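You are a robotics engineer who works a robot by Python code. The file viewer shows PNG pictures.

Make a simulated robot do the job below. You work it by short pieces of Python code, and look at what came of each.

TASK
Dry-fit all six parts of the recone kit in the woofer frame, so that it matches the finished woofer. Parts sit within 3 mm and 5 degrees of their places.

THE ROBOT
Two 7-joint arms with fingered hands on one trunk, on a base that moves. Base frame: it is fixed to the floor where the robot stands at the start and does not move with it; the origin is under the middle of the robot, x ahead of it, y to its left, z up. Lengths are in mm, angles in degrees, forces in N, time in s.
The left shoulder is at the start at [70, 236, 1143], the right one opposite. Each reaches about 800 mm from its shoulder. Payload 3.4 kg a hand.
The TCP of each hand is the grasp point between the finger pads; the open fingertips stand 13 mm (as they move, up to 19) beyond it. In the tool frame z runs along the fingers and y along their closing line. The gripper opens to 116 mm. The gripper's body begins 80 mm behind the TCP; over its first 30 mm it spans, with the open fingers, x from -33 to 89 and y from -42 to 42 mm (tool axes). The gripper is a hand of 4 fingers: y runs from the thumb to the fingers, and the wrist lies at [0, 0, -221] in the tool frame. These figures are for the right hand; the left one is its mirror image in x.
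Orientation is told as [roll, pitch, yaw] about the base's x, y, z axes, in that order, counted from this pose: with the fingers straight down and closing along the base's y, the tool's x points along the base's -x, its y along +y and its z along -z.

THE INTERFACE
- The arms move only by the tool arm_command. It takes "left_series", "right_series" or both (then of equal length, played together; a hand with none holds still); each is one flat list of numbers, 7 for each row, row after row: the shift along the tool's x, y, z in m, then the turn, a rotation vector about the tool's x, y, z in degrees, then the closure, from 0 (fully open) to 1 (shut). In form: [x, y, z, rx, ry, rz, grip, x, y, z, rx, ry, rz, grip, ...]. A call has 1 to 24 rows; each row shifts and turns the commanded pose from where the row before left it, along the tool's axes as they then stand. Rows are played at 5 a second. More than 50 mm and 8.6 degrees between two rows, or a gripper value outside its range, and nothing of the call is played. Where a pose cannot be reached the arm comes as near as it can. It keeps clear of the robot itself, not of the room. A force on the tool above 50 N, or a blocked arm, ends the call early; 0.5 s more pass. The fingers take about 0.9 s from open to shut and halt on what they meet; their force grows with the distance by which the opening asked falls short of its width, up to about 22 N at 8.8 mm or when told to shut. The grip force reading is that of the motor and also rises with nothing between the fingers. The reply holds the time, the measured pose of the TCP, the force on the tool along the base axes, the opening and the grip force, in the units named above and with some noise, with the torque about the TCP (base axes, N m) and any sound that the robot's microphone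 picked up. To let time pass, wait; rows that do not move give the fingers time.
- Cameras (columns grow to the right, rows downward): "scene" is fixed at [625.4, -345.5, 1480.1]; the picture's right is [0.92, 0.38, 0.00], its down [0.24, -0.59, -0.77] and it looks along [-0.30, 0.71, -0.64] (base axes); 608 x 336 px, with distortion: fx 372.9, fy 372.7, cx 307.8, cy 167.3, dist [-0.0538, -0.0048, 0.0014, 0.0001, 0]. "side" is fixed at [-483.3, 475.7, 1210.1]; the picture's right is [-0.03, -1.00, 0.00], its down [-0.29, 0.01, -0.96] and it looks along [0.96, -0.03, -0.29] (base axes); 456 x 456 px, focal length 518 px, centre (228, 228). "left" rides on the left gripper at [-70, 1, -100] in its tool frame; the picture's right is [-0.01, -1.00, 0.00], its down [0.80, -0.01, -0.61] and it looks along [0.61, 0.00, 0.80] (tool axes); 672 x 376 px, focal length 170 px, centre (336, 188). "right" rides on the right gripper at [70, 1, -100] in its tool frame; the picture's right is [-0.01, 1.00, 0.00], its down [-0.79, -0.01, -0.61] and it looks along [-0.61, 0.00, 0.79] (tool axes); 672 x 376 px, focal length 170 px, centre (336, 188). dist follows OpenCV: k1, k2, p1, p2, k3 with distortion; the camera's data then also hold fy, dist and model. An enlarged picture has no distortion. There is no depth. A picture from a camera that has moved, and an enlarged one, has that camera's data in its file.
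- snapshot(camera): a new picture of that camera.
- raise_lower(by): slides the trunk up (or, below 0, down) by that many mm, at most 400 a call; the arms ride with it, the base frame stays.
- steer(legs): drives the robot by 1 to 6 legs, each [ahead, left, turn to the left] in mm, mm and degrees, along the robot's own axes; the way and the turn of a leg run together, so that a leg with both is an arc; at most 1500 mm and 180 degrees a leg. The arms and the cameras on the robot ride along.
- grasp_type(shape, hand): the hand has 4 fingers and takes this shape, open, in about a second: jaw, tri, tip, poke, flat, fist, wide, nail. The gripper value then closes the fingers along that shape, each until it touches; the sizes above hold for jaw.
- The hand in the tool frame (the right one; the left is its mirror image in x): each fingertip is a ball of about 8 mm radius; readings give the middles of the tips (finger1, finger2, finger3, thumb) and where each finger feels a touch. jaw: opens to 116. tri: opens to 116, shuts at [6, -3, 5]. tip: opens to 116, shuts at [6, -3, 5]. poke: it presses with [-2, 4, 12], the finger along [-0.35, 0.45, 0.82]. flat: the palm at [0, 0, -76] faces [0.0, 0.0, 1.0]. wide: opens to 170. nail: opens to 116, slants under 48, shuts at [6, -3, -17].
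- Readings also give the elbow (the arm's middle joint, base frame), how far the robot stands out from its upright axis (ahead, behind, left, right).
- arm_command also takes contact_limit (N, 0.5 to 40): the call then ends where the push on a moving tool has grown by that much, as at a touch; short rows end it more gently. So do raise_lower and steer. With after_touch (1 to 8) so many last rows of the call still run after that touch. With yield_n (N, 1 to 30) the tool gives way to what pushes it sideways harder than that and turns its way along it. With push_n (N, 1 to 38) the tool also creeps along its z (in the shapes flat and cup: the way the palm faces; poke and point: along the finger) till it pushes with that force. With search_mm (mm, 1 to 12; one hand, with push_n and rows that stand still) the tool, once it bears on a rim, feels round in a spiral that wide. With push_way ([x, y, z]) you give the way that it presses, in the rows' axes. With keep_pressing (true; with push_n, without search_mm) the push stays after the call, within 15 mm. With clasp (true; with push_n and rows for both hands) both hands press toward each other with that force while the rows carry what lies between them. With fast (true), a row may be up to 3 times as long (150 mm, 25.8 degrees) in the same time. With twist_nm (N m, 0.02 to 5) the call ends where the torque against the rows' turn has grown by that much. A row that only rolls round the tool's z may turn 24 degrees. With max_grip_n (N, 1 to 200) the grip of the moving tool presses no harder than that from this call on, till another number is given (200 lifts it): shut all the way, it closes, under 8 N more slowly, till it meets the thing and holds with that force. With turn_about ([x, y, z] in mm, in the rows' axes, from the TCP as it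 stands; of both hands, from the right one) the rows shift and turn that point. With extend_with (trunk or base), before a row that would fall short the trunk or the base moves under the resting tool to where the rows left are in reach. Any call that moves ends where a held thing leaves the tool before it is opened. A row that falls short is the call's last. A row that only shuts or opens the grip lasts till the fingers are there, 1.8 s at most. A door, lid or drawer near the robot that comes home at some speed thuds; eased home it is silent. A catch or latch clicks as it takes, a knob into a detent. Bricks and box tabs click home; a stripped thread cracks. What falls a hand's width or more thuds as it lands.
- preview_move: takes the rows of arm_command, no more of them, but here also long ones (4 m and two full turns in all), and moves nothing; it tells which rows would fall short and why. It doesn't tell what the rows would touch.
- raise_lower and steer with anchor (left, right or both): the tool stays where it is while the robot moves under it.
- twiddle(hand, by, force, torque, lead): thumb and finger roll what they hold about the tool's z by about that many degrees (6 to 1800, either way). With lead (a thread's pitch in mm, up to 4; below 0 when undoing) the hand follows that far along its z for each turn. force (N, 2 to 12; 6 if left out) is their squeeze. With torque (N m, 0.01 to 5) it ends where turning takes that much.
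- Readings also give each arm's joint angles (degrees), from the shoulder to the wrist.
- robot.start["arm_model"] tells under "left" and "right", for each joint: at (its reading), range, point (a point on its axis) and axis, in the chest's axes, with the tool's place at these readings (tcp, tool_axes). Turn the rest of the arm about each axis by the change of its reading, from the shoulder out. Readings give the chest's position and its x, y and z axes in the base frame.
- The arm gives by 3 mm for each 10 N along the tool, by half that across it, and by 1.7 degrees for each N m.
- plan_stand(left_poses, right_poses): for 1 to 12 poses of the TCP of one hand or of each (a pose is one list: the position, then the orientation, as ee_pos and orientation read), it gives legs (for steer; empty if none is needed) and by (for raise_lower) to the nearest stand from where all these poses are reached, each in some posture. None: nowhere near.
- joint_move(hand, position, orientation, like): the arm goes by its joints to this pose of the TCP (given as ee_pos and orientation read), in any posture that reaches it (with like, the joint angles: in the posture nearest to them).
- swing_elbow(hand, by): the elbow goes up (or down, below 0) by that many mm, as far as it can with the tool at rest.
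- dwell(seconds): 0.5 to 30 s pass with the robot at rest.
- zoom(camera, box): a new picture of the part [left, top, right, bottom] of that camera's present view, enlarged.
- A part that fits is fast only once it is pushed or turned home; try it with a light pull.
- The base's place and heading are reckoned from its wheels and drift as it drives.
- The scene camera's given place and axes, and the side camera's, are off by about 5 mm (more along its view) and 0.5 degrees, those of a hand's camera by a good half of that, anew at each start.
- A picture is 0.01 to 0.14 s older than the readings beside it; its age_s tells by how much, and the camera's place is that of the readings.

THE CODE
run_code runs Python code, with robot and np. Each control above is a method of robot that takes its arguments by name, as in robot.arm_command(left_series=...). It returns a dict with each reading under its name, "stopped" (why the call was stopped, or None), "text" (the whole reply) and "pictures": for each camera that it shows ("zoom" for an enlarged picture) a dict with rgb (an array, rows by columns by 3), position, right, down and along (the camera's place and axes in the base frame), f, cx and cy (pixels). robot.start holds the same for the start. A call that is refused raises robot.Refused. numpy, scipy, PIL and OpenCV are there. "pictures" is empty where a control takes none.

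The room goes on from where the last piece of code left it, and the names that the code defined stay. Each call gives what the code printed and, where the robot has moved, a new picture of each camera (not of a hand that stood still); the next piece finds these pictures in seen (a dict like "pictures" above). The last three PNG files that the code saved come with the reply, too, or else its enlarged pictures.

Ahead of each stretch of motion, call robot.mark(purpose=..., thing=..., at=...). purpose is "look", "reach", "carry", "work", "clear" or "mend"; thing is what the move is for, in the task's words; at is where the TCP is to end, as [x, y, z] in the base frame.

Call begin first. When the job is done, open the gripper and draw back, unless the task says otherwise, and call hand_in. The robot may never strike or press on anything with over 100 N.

Request:
begin()

```text
The code runs in /workdir/runs/start0.
time: 0.0
left_ee_pos: [76.8, 497.8, 1068.9]
left_orientation: [-0.1, 0.1, 0.0]
left_wrist_force: [0.2, -0.9, -0.7]
left_wrist_torque: [-0.03, 0.01, 0.01]
left_width: 115.9
left_grasp_force: 0.1
left_shape: jaw
left_fingertips: [[-19.1, 66.4, 4.7], [19.1, 65.9, 4.9], [19.1, -66.5, 5.4], [-19.8, -65.5, 4.9]]
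left_joint angles: [108.7, 11.6, 60.5, 129.6, 59.6, 96.7, 122.2]
left_elbow: [313.8, 313.0, 1240.2]
right_ee_pos: [283.0, 33.3, 1032.0]
right_orientation: [-0.1, 0.2, 0.0]
right_wrist_force: [-0.1, -0.5, 0.5]
right_wrist_torque: [0.0, -0.04, 0.01]
right_width: 116.0
right_grasp_force: 0.0
right_shape: jaw
right_fingertips: [[19.5, 65.8, 5.5], [-19.2, 65.7, 4.6], [-19.6, -66.5, 5.0], [19.2, -66.6, 4.9]]
right_joint angles: [95.5, 10.0, -73.5, 115.1, 102.5, -103.3, 17.4]
right_elbow: [342.9, -256.4, 1177.6]
trunk travel left (down, up): [-650.0, 290.0]
robot x, y, heading: [-4.2, -0.9, 0.0]
stands out: [407.0, 263.0, 573.0, 321.0]
chest position: [2.8, 2.0, 1143.3]
chest axes: [[1.0, 0.0, -0.0021], [0.0, 1.0, -0.0013], [0.0021, 0.0013, 1.0]]
at 0 s; pictures: scene, right, left, side
```

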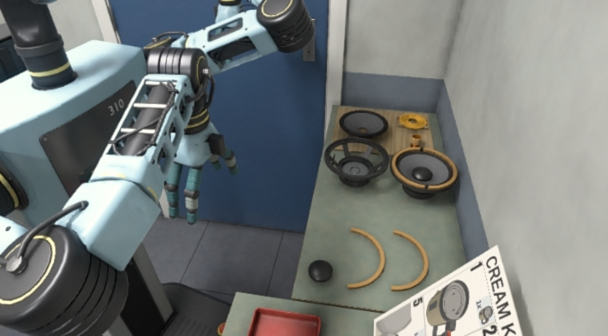

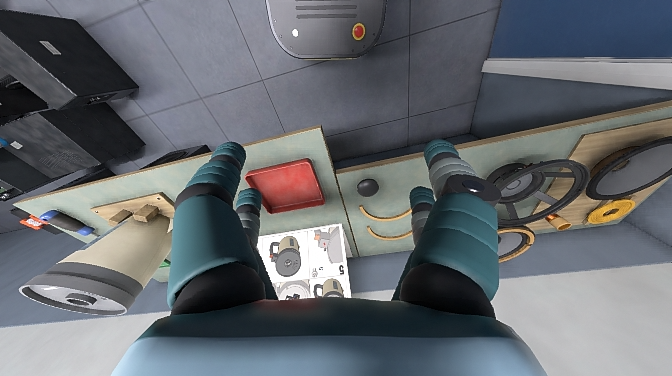

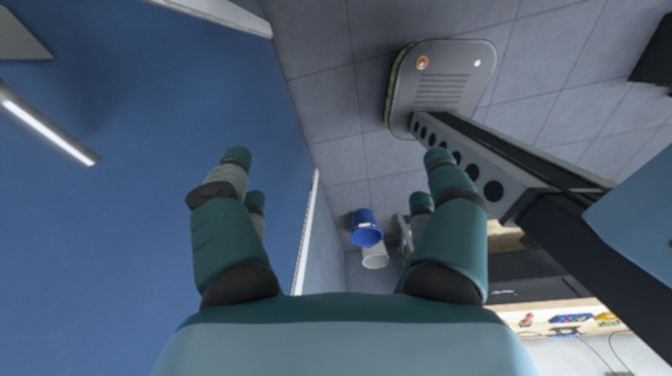

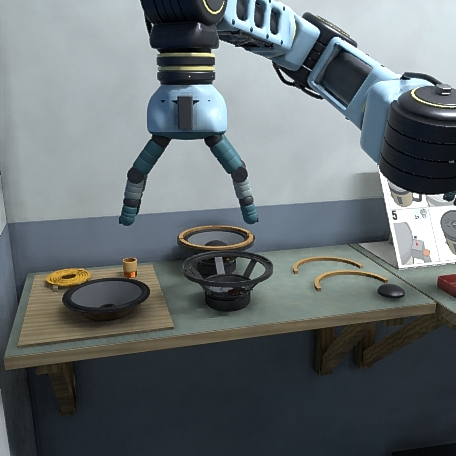

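```python
from PIL import Image
import cv2, json
print(robot.start.keys())
print(robot.start['arm_model'])
for k,p in robot.start['pictures'].items():
    print(k,{a:(b if a!='rgb' else b.shape) for a,b in p.items()})
Z={}
def zz(name,cam,box):
    r=robot.zoom(camera=cam,box=box)
    p=r['pictures']['zoom']; Z[name]=p
    print(name,{a:(b if a!='rgb' else b.shape) for a,b in p.items()})
    Image.fromarray(p['rgb']).save(name+'.png')
    return p
zz('s1','scene',[315,95,470,210])
zz('s2','scene',[295,215,445,305])
zz('d1','side',[10,215,290,345])
```

```text
dict_keys(['stopped', 'text', 'time', 'left_ee_pos', 'left_orientation', 'left_wrist_force', 'left_wrist_torque', 'left_width', 'left_grasp_force', 'left_shape', 'left_fingertips', 'left_joint angles', 'left_elbow', 'right_ee_pos', 'right_orientation', 'right_wrist_force', 'right_wrist_torque', 'right_width', 'right_grasp_force', 'right_shape', 'right_fingertips', 'right_joint angles', 'right_elbow', 'trunk travel left (down, up)', 'robot x, y, heading', 'stands out', 'chest position', 'chest axes', 'pictures', 'arm_model'])
{'left': {'at': [108.69, 11.57, 60.48, 129.58, 59.57, 96.74, 122.21], 'range': [[-66.0, 170.0], [-23.0, 147.0], [-147.0, 147.0], [2.0, 144.0], [-164.0, 164.0], [-115.0, 115.0], [-172.0, 172.0]], 'point': [[67.6, 167.7, 0.4], [67.6, 234.6, 0.5], [143.7, 251.1, 26.5], [312.0, 313.8, 98.8], [244.9, 385.2, 124.5], [71.5, 494.4, 148.3], [71.6, 494.5, 93.3]], 'axis': [[0.0, -1.0, -0.0013], [-0.3223, -0.0012, 0.9466], [-0.9274, -0.2001, -0.3161], [-0.187, -0.4837, 0.855], [0.8406, -0.5292, -0.1156], [-0.5331, -0.8461, -0.003], [-0.003, -0.0016, 1.0]], 'slides': [False, False, False, False, False, False, False], 'tcp': [72.1, 494.7, -73.1], 'tool_axes': [[-1.0, 0.0, -0.003], [0.0, 1.0, 0.0016], [0.003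, 0.0016, -1.0]]}, 'right': {'at': [95.49, 10.01, -73.49, 115.14, 102.54, -103.32, 17.38], 'range': [[-66.0, 170.0], [-23.0, 147.0], [-147.0, 147.0], [2.0, 144.0], [-164.0, 164.0], [-115.0, 115.0], [-172.0, 172.0]], 'point': [[67.7, -170.6, 0.0], [67.7, -237.5, -0.1], [148.1, -251.8, 7.8], [339.7, -258.0, 34.8], [338.5, -160.9, 63.4], [278.3, 30.7, 111.0], [278.5, 30.8, 56.0]], 'axis': [[0.0, -1.0, -0.0013], [0.0977, 0.0013, -0.9952], [0.9801, -0.1739, 0.096], [-0.1428, -0.281, 0.949], [-0.2915, 0.9283, 0.231], [0.9543, 0.2988, 0.0033], [0.003, 0.0016, -1.0]], 'slides': [False, False, False, False, False, False, False], 'tcp': [279.0, 31.0, -110.4], 'tool_axes': [[-1.0, -0.0001, -0.003], [-0.0001, 1.0, 0.0016], [0.003, 0.0016, -1.0]]}}
scene {'position': array([ 625.4, -345.5, 1480.1]), 'right': array([0.9241, 0.3823, 0.    ]), 'down': array([ 0.2429, -0.5871, -0.7722]), 'along': array([-0.2952,  0.7136, -0.6354]), 'f': 372.9, 'cx': 307.8, 'cy': 167.3, 'fy': 372.7, 'dist': array([-0.0538, -0.0048,  0.0014,  0.0001,  0.    ]), 'model': 'radial', 'age_s': 0.017, 'rgb': (336, 608, 3)}
right {'position': array([ 214.1,   34.7, 1129.4]), 'right': array([ 1.09e-02,  1.00e+00, -7.00e-04]), 'down': array([ 0.7949, -0.0082,  0.6067]), 'along': array([ 0.6066, -0.0071, -0.795 ]), 'f': 169.6, 'cx': 336.0, 'cy': 188.0, 'age_s': 0.045, 'rgb': (376, 672, 3)}
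left {'position': array([ 146.3,  499.2, 1168.3]), 'right': array([ 0.0076, -1.    ,  0.0013]), 'down': array([-0.7949, -0.0053,  0.6066]), 'along': array([-0.6067, -0.0055, -0.7949]), 'f': 169.6, 'cx': 336.0, 'cy': 188.0, 'age_s': 0.029, 'rgb': (376, 672, 3)}
side {'position': array([-483.3,  475.7, 1210.1]), 'right': array([-0.0347, -0.9994,  0.    ]), 'down': array([-0.2871,  0.01  , -0.9579]), 'along': array([ 0.9573, -0.0332, -0.2872]), 'f': 518.2, 'cx': 228.0, 'cy': 228.0, 'age_s': 0.017, 'rgb': (456, 456, 3)}
s1 {'position': array([ 625.4, -345.5, 1480.1]), 'right': array([0.9241, 0.3823, 0.    ]), 'down': array([ 0.2429, -0.5871, -0.7722]), 'along': array([-0.2952,  0.7136, -0.6354]), 'f': 1065.1, 'cx': 58.9, 'cy': 209.6, 'age_s': 0.017, 'rgb': (333, 608, 3)}
s2 {'position': array([ 625.4, -345.5, 1480.1]), 'right': array([0.9241, 0.3823, 0.    ]), 'down': array([ 0.2429, -0.5871, -0.7722]), 'along': array([-0.2952,  0.7136, -0.6354]), 'f': 1350.8, 'cx': 75.3, 'cy': -173.0, 'age_s': 0.017, 'rgb': (333, 608, 3)}
d1 {'position': array([-483.3,  475.7, 1210.1]), 'right': array([-0.0347, -0.9994,  0.    ]), 'down': array([-0.2871,  0.01  , -0.9579]), 'along': array([ 0.9573, -0.0332, -0.2872]), 'f': 843.9, 'cx': 355.0, 'cy': 143.3, 'age_s': 0.017, 'rgb': (456, 456, 3)}
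at 0 s; pictures: s1.png, s2.png, d1.png
```

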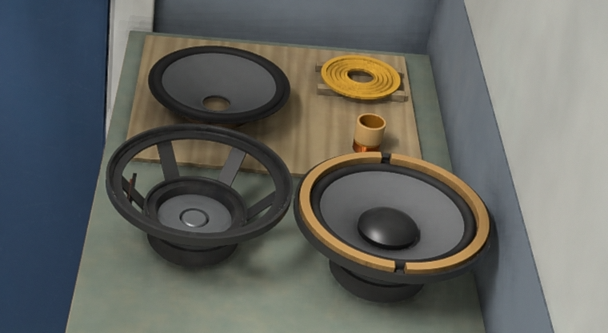

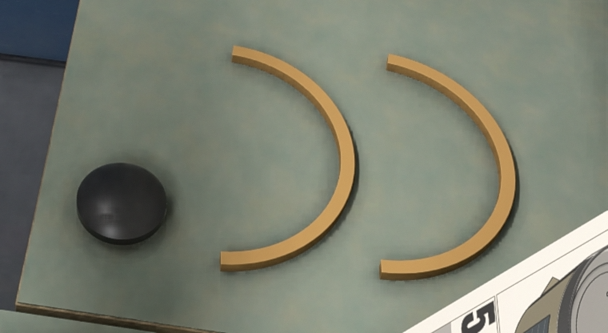

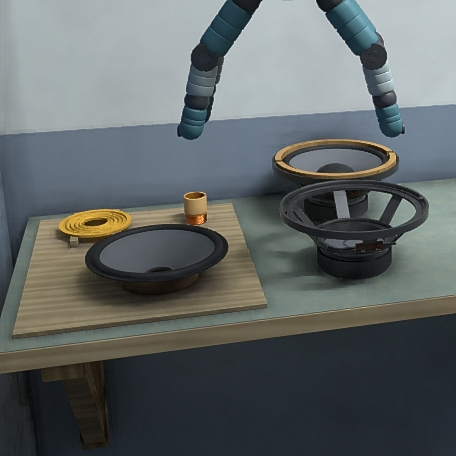

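```python
zz('s_frame','scene',[320,132,395,192])
zz('s_fin','scene',[385,140,465,202])
zz('s_back','scene',[385,105,440,155])
```

```text
s_frame {'position': array([ 625.4, -345.5, 1480.1]), 'right': array([0.9241, 0.3823, 0.    ]), 'down': array([ 0.2429, -0.5871, -0.7722]), 'along': array([-0.2952,  0.7136, -0.6354]), 'f': 2061.2, 'cx': 28.1, 'cy': 196.1, 'age_s': 0.017, 'rgb': (333, 608, 3)}
s_fin {'position': array([ 625.4, -345.5, 1480.1]), 'right': array([0.9241, 0.3823, 0.    ]), 'down': array([ 0.2429, -0.5871, -0.7722]), 'along': array([-0.2952,  0.7136, -0.6354]), 'f': 1981.3, 'cx': -323.7, 'cy': 146.9, 'age_s': 0.017, 'rgb': (333, 608, 3)}
s_back {'position': array([ 625.4, -345.5, 1480.1]), 'right': array([0.9241, 0.3823, 0.    ]), 'down': array([ 0.2429, -0.5871, -0.7722]), 'along': array([-0.2952,  0.7136, -0.6354]), 'f': 2449.4, 'cx': -388.2, 'cy': 413.7, 'age_s': 0.017, 'rgb': (333, 608, 3)}
at 0 s; pictures: s_frame.png, s_fin.png, s_back.png
```

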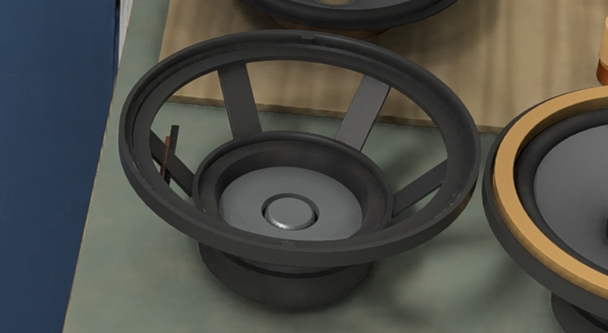

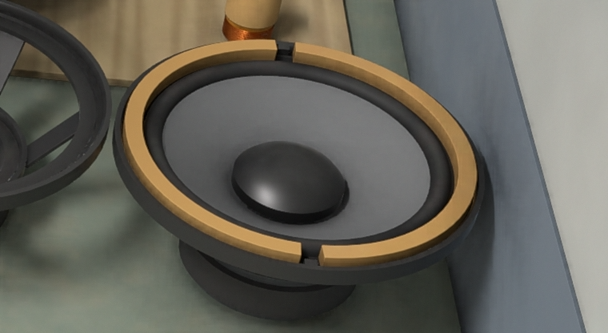

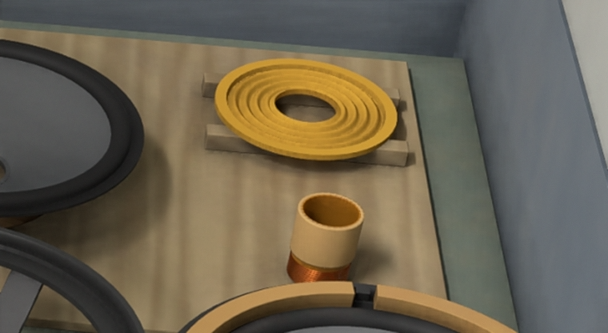

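```python
zz('d_frame','side',[172,215,282,325])
zz('d_back','side',[40,235,160,335])
zz('d_gask','side',[285,230,415,330])
```

```text
d_frame {'position': array([-483.3,  475.7, 1210.1]), 'right': array([-0.0347, -0.9994,  0.    ]), 'down': array([-0.2871,  0.01  , -0.9579]), 'along': array([ 0.9573, -0.0332, -0.2872]), 'f': 2148.0, 'cx': 232.1, 'cy': 53.9, 'age_s': 0.017, 'rgb': (456, 456, 3)}
d_back {'position': array([-483.3,  475.7, 1210.1]), 'right': array([-0.0347, -0.9994,  0.    ]), 'down': array([-0.2871,  0.01  , -0.9579]), 'along': array([ 0.9573, -0.0332, -0.2872]), 'f': 1969.0, 'cx': 714.4, 'cy': 11.4, 'age_s': 0.017, 'rgb': (456, 456, 3)}
d_gask {'position': array([-483.3,  475.7, 1210.1]), 'right': array([-0.0347, -0.9994,  0.    ]), 'down': array([-0.2871,  0.01  , -0.9579]), 'along': array([ 0.9573, -0.0332, -0.2872]), 'f': 1817.5, 'cx': -199.9, 'cy': 45.6, 'age_s': 0.017, 'rgb': (456, 456, 3)}
at 0 s; pictures: d_frame.png, d_back.png, d_gask.png
```

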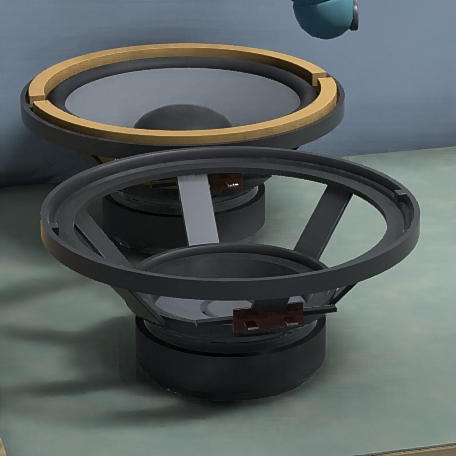

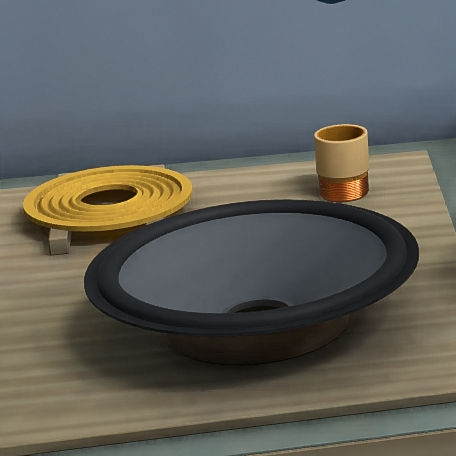

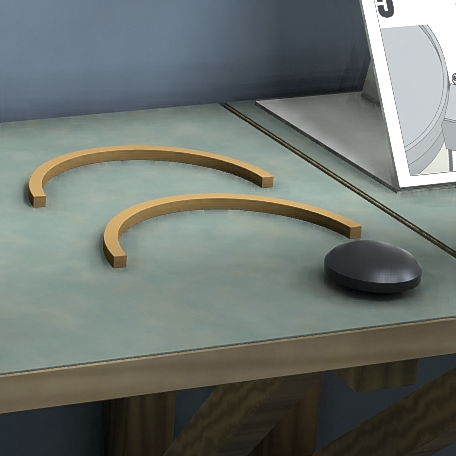

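```python
from scipy.optimize import least_squares
from scipy.spatial.transform import Rotation as Rot
np.set_printoptions(precision=1,suppress=True,linewidth=160)
def ray(p,u,v):
    x=(u-p['cx'])/p['f']; y=(v-p['cy'])/p.get('fy',p['f'])
    if 'dist' in p:
        K=np.array([[p['f'],0,p['cx']],[0,p['fy'],p['cy']],[0,0,1]])
        x,y=cv2.undistortPoints(np.array([[[u,v]]],float),K,np.array(p['dist'])).ravel()
    d=p['along']+x*p['right']+y*p['down']
    return np.array(p['position'],float), d/np.linalg.norm(d)
def proj(p,X):
    X=np.atleast_2d(X)-p['position']
    z=X@p['along']; x=X@p['right']/z; y=X@p['down']/z
    if 'dist' in p:
        k1,k2,p1,p2,k3=p['dist']; r2=x*x+y*y; f=1+k1*r2+k2*r2**2+k3*r2**3
        x,y=x*f+2*p1*x*y+p2*(r2+2*x*x), y*f+p1*(r2+2*y*y)+2*p2*x*y
    return np.stack([p['cx']+p['f']*x,p['cy']+p.get('fy',p['f'])*y],-1)
def tri(*obs):
    A=np.zeros((3,3));b=np.zeros(3);R=[]
    for p,u,v in obs:
        o,d=ray(p,u,v);M=np.eye(3)-np.outer(d,d);A+=M;b+=M@o;R.append((o,M))
    X=np.linalg.solve(A,b)
    return X,[round(float(np.linalg.norm(M@(X-o))),1) for o,M in R]
def onz(p,u,v,z):
    o,d=ray(p,u,v);return o+d*(z-o[2])/d[2]
print('coil top',tri((Z['s_back'],331,210),(Z['d_back'],341,133)))
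print('spider',tri((Z['s_back'],305,105),(Z['d_back'],109,195)))
print('cone hole',tri((Z['s1'],216,103),(Z['d_back'],258,309)))
print('cone rim',tri((Z['s1'],220,84),(Z['d_back'],252,266)))
print('frame rim',tri((Z['s_frame'],299,139),(Z['d_frame'],230,215)))
print('fin rim',tri((Z['s_fin'],300,151),(Z['d_frame'],183,90)))
print('cap',tri((Z['s2'],122,198),(Z['d_gask'],373,258)))
print('g1 a',tri((Z['s2'],233,49),(Z['d_gask'],120,257)))
print('g1 b',tri((Z['s2'],221,258),(Z['d_gask'],355,227)))
print('g2 a',tri((Z['s2'],388,58),(Z['d_gask'],39,197)))
print('g2 b',tri((Z['s2'],381,266),(Z['d_gask'],267,177)))
zz('r_all','right',[330,130,672,290])
zz('r_g','right',[340,165,440,250])
zz('r_f','right',[470,130,672,280])
```

```text
coil top (array([574.5, 652.5, 825.3]), [2.7, 2.7])
spider (array([544.1, 777.4, 802. ]), [3.2, 3.2])
cone hole (array([401. , 668. , 796.5]), [0.9, 0.9])
cone rim (array([402.2, 670.2, 819.9]), [2.1, 2.1])
frame rim (array([441.9, 445.4, 856.1]), [1.2, 1.2])
fin rim (array([621.5, 464.4, 859.4]), [0.9, 0.9])
cap (array([466.7, 113.5, 794. ]), [1.1, 1.1])
g1 a (array([491.3, 255.3, 787.2]), [0.5, 0.5])
g1 b (array([532.7, 101.8, 786.1]), [0.6, 0.6])
g2 a (array([589.2, 287.3, 786.9]), [0.8, 0.8])
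g2 b (array([619.9, 131.7, 786.1]), [0.1, 0.1])
r_all {'position': array([ 214.1,   34.7, 1129.4]), 'right': array([ 0.,  1., -0.]), 'down': array([ 0.8, -0. ,  0.6]), 'along': array([ 0.6, -0. , -0.8]), 'f': 333.3, 'cx': 11.8, 'cy': 144.8, 'age_s': 0.045, 'rgb': (376, 672, 3)}
r_g {'position': array([ 214.1,   34.7, 1129.4]), 'right': array([ 0.,  1., -0.]), 'down': array([ 0.8, -0. ,  0.6]), 'along': array([ 0.6, -0. , -0.8]), 'f': 750.4, 'cx': 97.1, 'cy': 101.7, 'age_s': 0.045, 'rgb': (376, 672, 3)}
r_f {'position': array([ 214.1,   34.7, 1129.4]), 'right': array([ 0.,  1., -0.]), 'down': array([ 0.8, -0. ,  0.6]), 'along': array([ 0.6, -0. , -0.8]), 'f': 425.2, 'cx': -170.2, 'cy': 145.4, 'age_s': 0.045, 'rgb': (376, 672, 3)}
at 0 s; pictures: r_all.png, r_g.png, r_f.png
```

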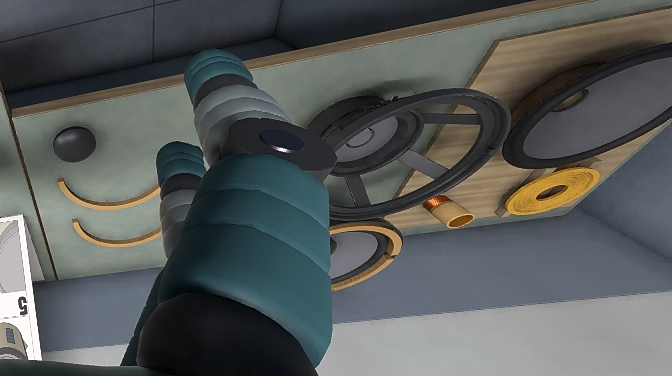

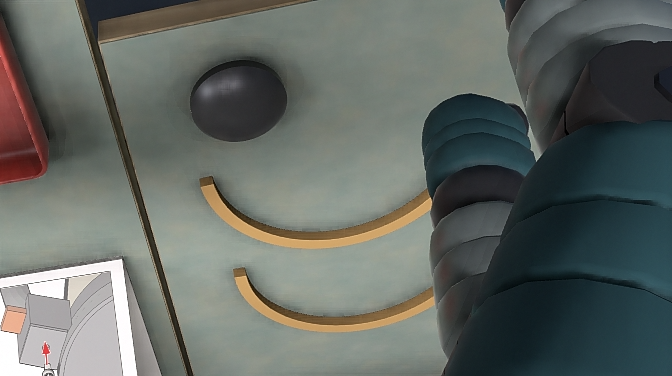

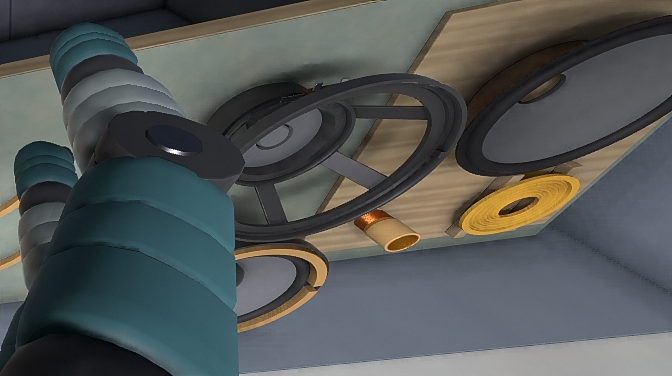

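```python
def zq(name,cam,box):
    r=robot.zoom(camera=cam,box=box); p=r['pictures']['zoom']; Z[name]=p; return p
def save(name,p,crop=None,s=2,gam=1.0,out=None,ov=None,grid=0):
    im=p['rgb'] if isinstance(p,dict) else p
    H,W=im.shape[:2]
    if crop is None: crop=[0,0,W,H]
    l,t,r,b=crop
    a=im[t:b,l:r].astype(np.float32)/255
    a=(np.clip(a,0,1)**gam*255).astype(np.uint8)
    a=cv2.resize(a,None,fx=s,fy=s,interpolation=cv2.INTER_CUBIC)
    a=np.ascontiguousarray(a)
    if grid:
        for x in range((l//grid+1)*grid,r,grid):
            X=int((x-l+.5)*s); cv2.line(a,(X,0),(X,8),(255,255,0),1); cv2.putText(a,str(x),(X-10,20),0,0.35,(255,255,0),1)
        for y in range((t//grid+1)*grid,b,grid):
            Y=int((y-t+.5)*s); cv2.line(a,(0,Y),(8,Y),(255,255,0),1); cv2.putText(a,str(y),(10,Y+3),0,0.35,(255,255,0),1)
    if ov:
        for pts,col in ov:
            for u,v in pts:
                if np.isfinite(u) and abs(u)<1e4 and abs(v)<1e4:
                    cv2.circle(a,(int(round((u-l+.5)*s-.5)),int(round((v-t+.5)*s-.5))),1,col,-1)
    Image.fromarray(a).save((out or name)+'.png')
save('a',Z['s_frame'],[100,10,500,330],3,0.6,grid=20)
save('b',Z['d_frame'],[10,30,440,420],3,0.6,grid=20)
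save('c',Z['s_fin'],[100,20,510,330],3,0.6,grid=20)
```

```text
at 0 s; pictures: a.png, b.png, c.png
```

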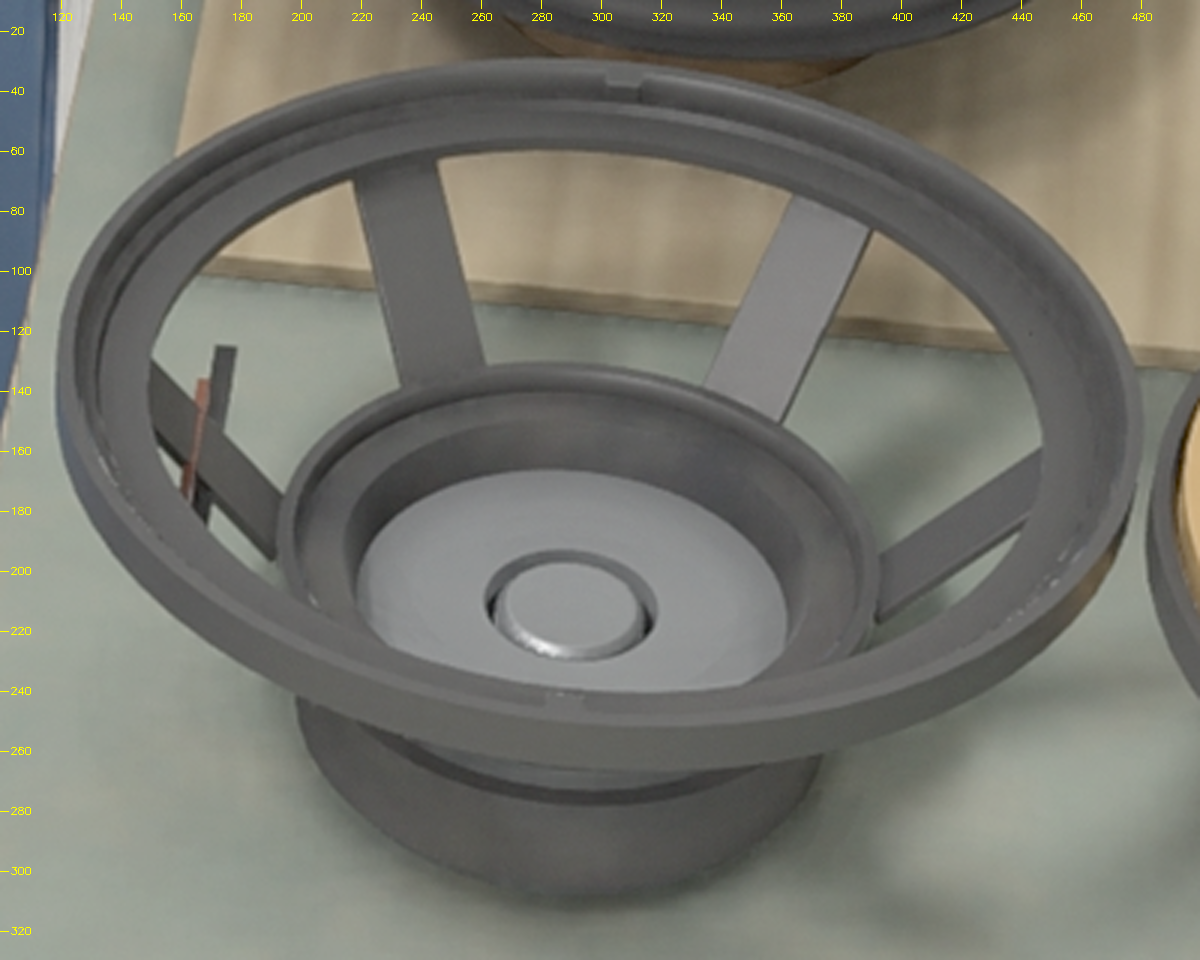

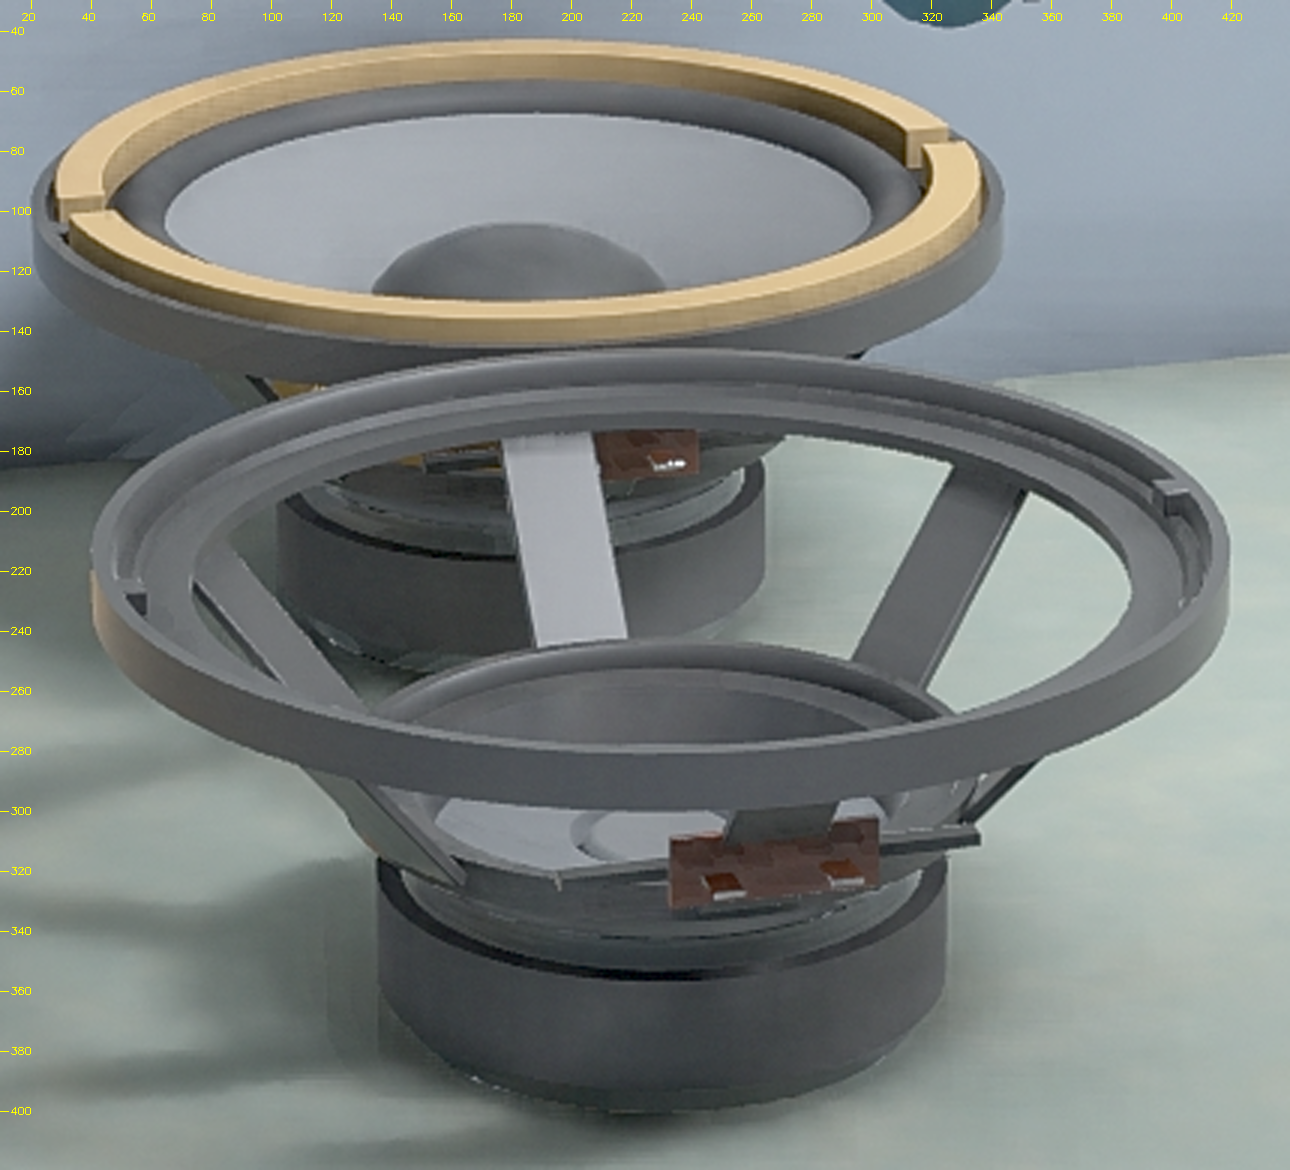

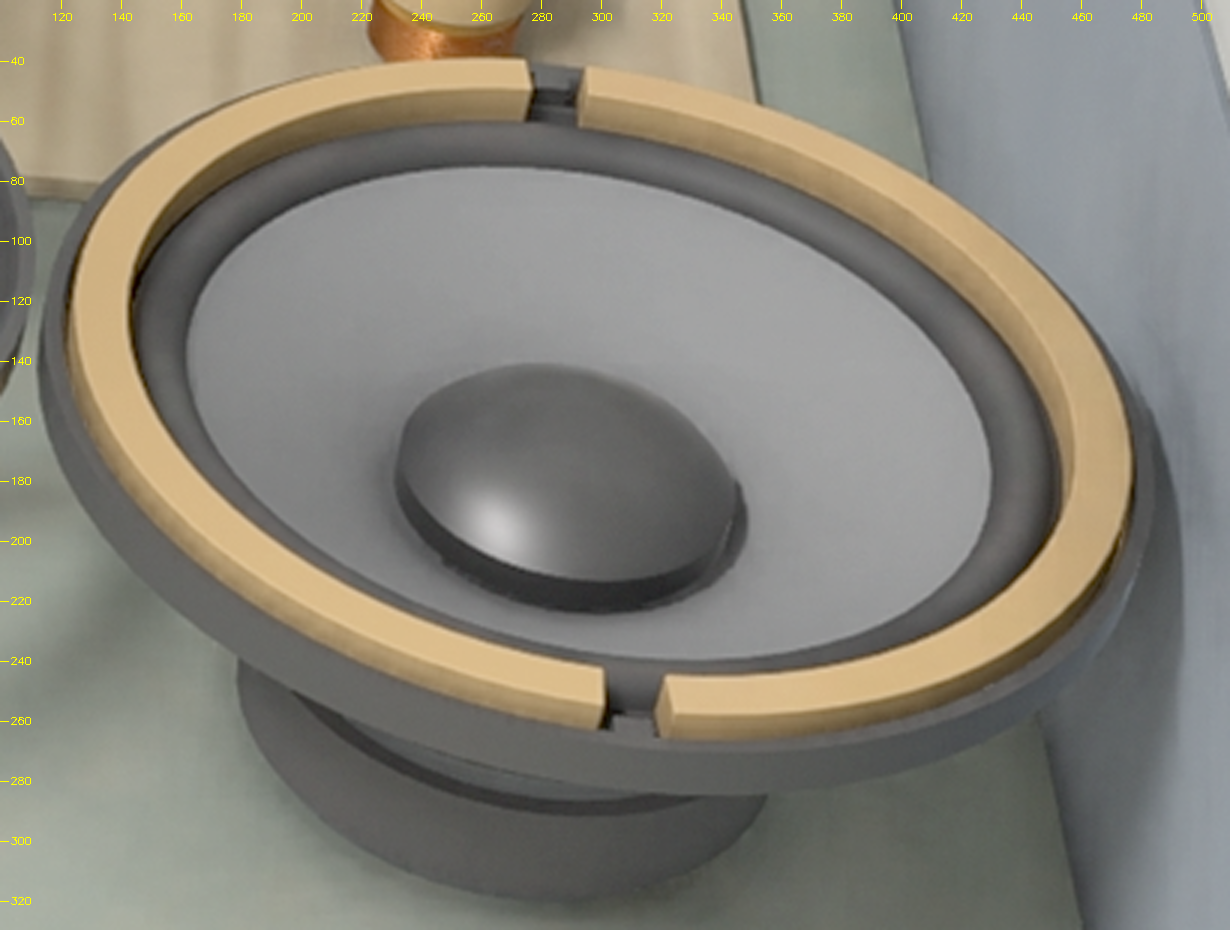

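```python
zq('s_cone','scene',[333,104,393,144])
zq('d_cone','side',[58,255,154,340])
zq('d_sp','side',[42,240,142,310])
save('a',Z['s_cone'],None,2,0.55,grid=20)
save('b',Z['d_cone'],[0,80,456,360],3,0.55,grid=20)
save('c',Z['s_back'],[180,40,440,300],4,0.8,grid=20)
```

```text
at 0 s; pictures: a.png, b.png, c.png
```

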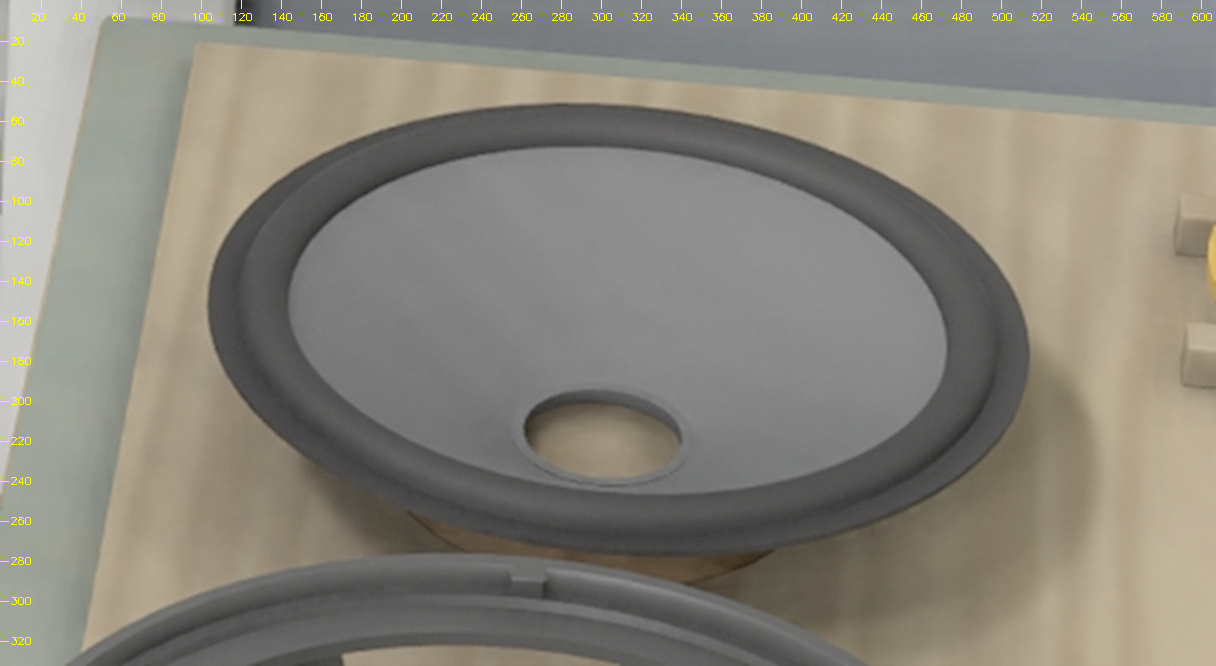

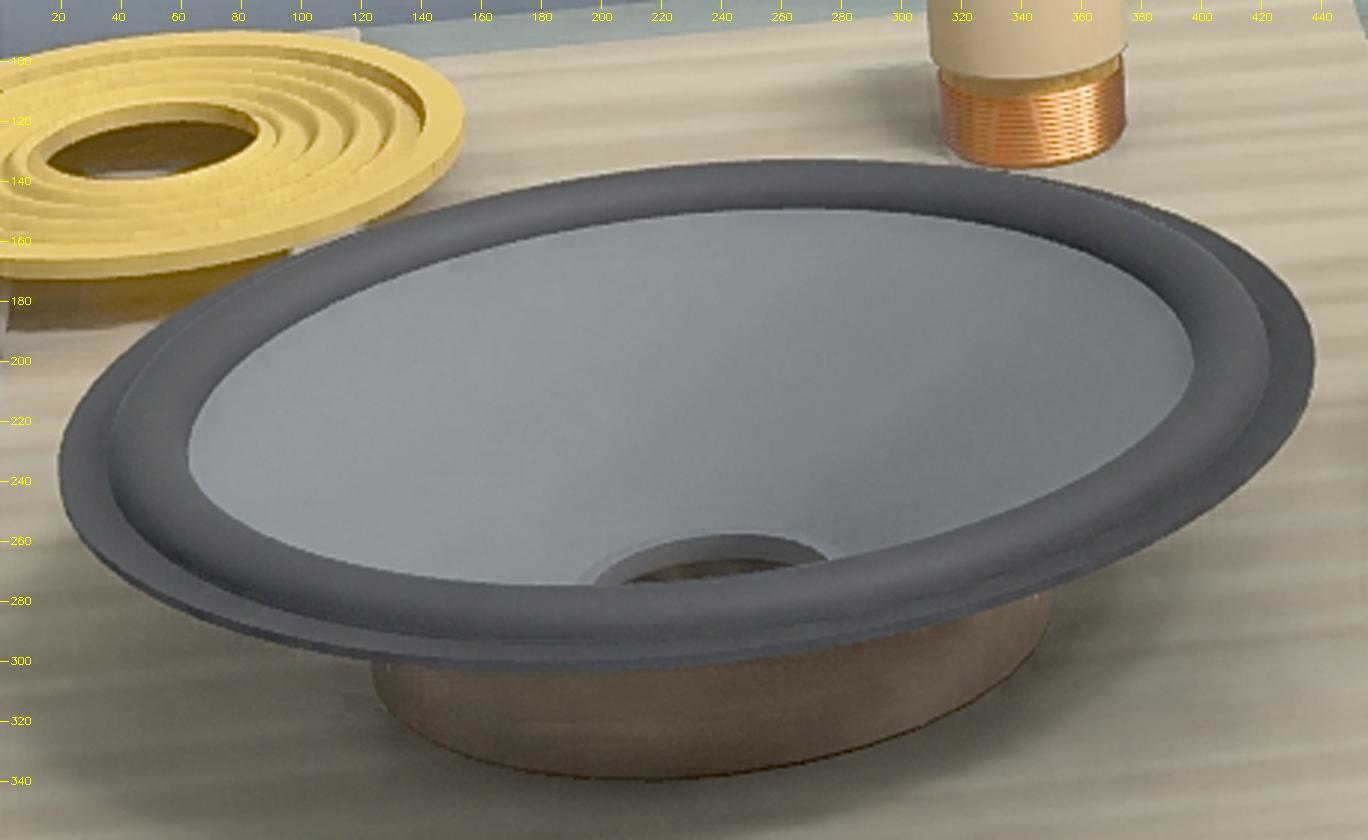

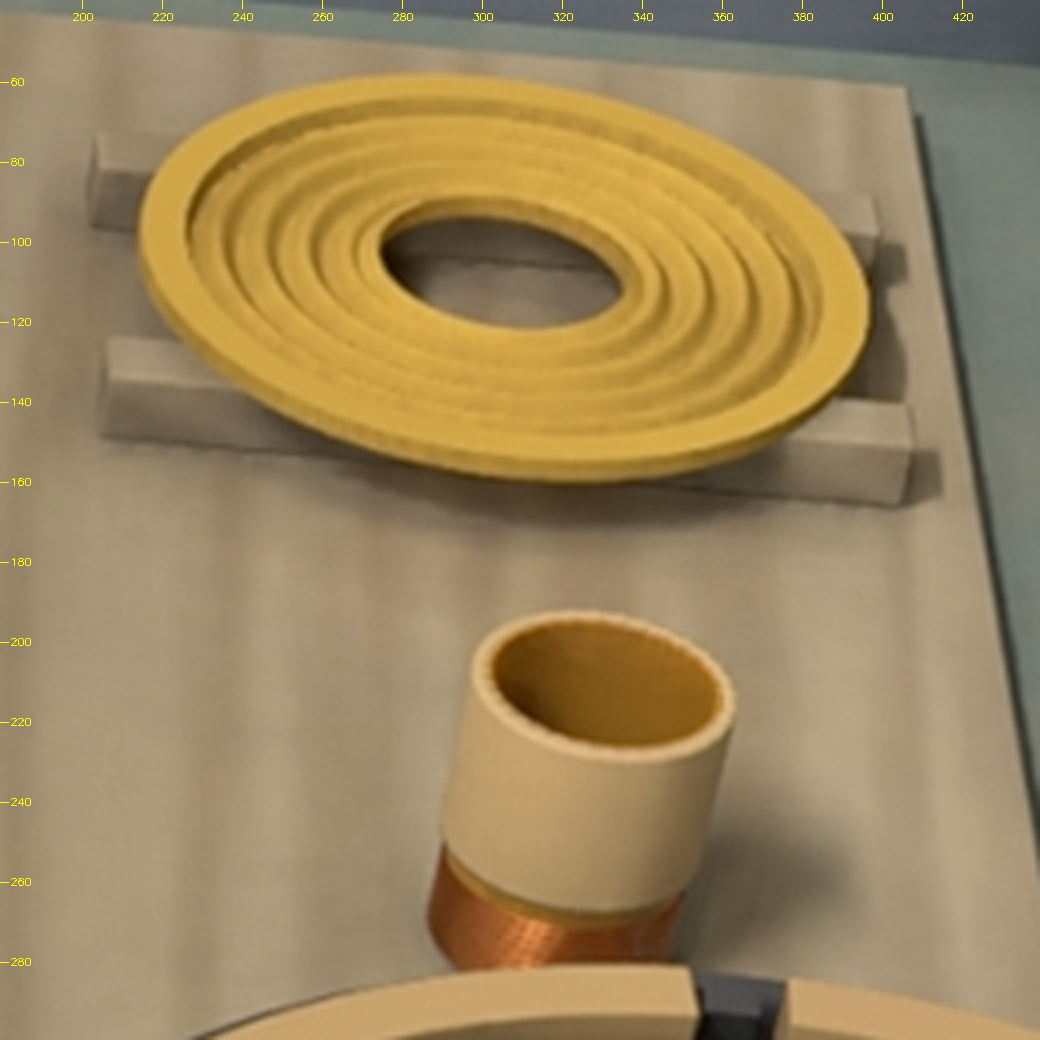

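```python
from scipy.ndimage import map_coordinates, gaussian_filter
def circ(c,r,a0=0,a1=360,n=90):
    a=np.radians(np.linspace(a0,a1,n))
    return np.stack([c[0]+r*np.cos(a),c[1]+r*np.sin(a),np.full(n,c[2])],-1)
def cres(p,pts,c,r):
    # signed image distance (px) of pts to the projected circle
    P=proj(p,circ(c,r,0,360,721)); pts=np.atleast_2d(pts)
    d=np.linalg.norm(pts[:,None]-P[None,:-1],axis=2); i=d.argmin(1)
    t=P[i+1]-P[i-1+(i==0)*-1]; t/=np.linalg.norm(t,axis=1)[:,None]
    e=pts-P[i]
    return e[:,0]*t[:,1]-e[:,1]*t[:,0]
def fitc(obs,x0,fix={}):
    # obs list of (p,pts); params cx,cy,z,r
    free=[i for i in range(4) if i not in fix]
    def full(x):
        y=np.array(x0,float)
        for k,v in fix.items(): y[k]=v
        y[free]=x; return y
    def f(x):
        y=full(x)
        return np.concatenate([cres(p,pts,y[:3],y[3])*np.linalg.norm(y[:3]-p['position'])/p['f'] for p,pts in obs])
    s=least_squares(f,np.array(x0,float)[free],loss='soft_l1',f_scale=0.5,diff_step=1e-5)
    return full(s.x), round(float(np.sqrt(np.mean(f(s.x)**2))),2)
def pk(crop,s,L): return np.array(L,float)/s+np.array(crop[:2])
# frame outer top rim
A=pk([100,10],3,[(560,57),(300,100),(150,185),(60,370),(800,100),(1000,205),(1130,370),(640,727),(400,690),(200,580),(900,680),(1050,595)])
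B=pk([10,30],3,[(690,348),(400,385),(200,460),(93,555),(900,368),(1100,430),(1227,540),(660,753),(400,730),(200,665),(900,733),(1100,668)])
print('frame rim',fitc([(Z['s_frame'],A),(Z['d_frame'],B)],[442,445,856,83]))
# spider outer top
A=pk([180,40],4,[(430,72),(250,105),(140,220),(200,340),(400,435),(600,460),(780,410),(868,300),(800,190),(620,100)])
save('a',Z['d_sp'],[0,80,456,360],3,0.8,grid=20)
zq('d_coil','side',[105,245,155,295]); save('b',Z['d_coil'],None,2,0.8,grid=20)
zq('s_cap','scene',[300,252,342,290]); save('c',Z['s_cap'],None,2,0.5,grid=20)
```

```text
frame rim (array([441. , 446. , 859.5,  87.2]), 1.55)
at 0 s; pictures: a.png, b.png, c.png
```

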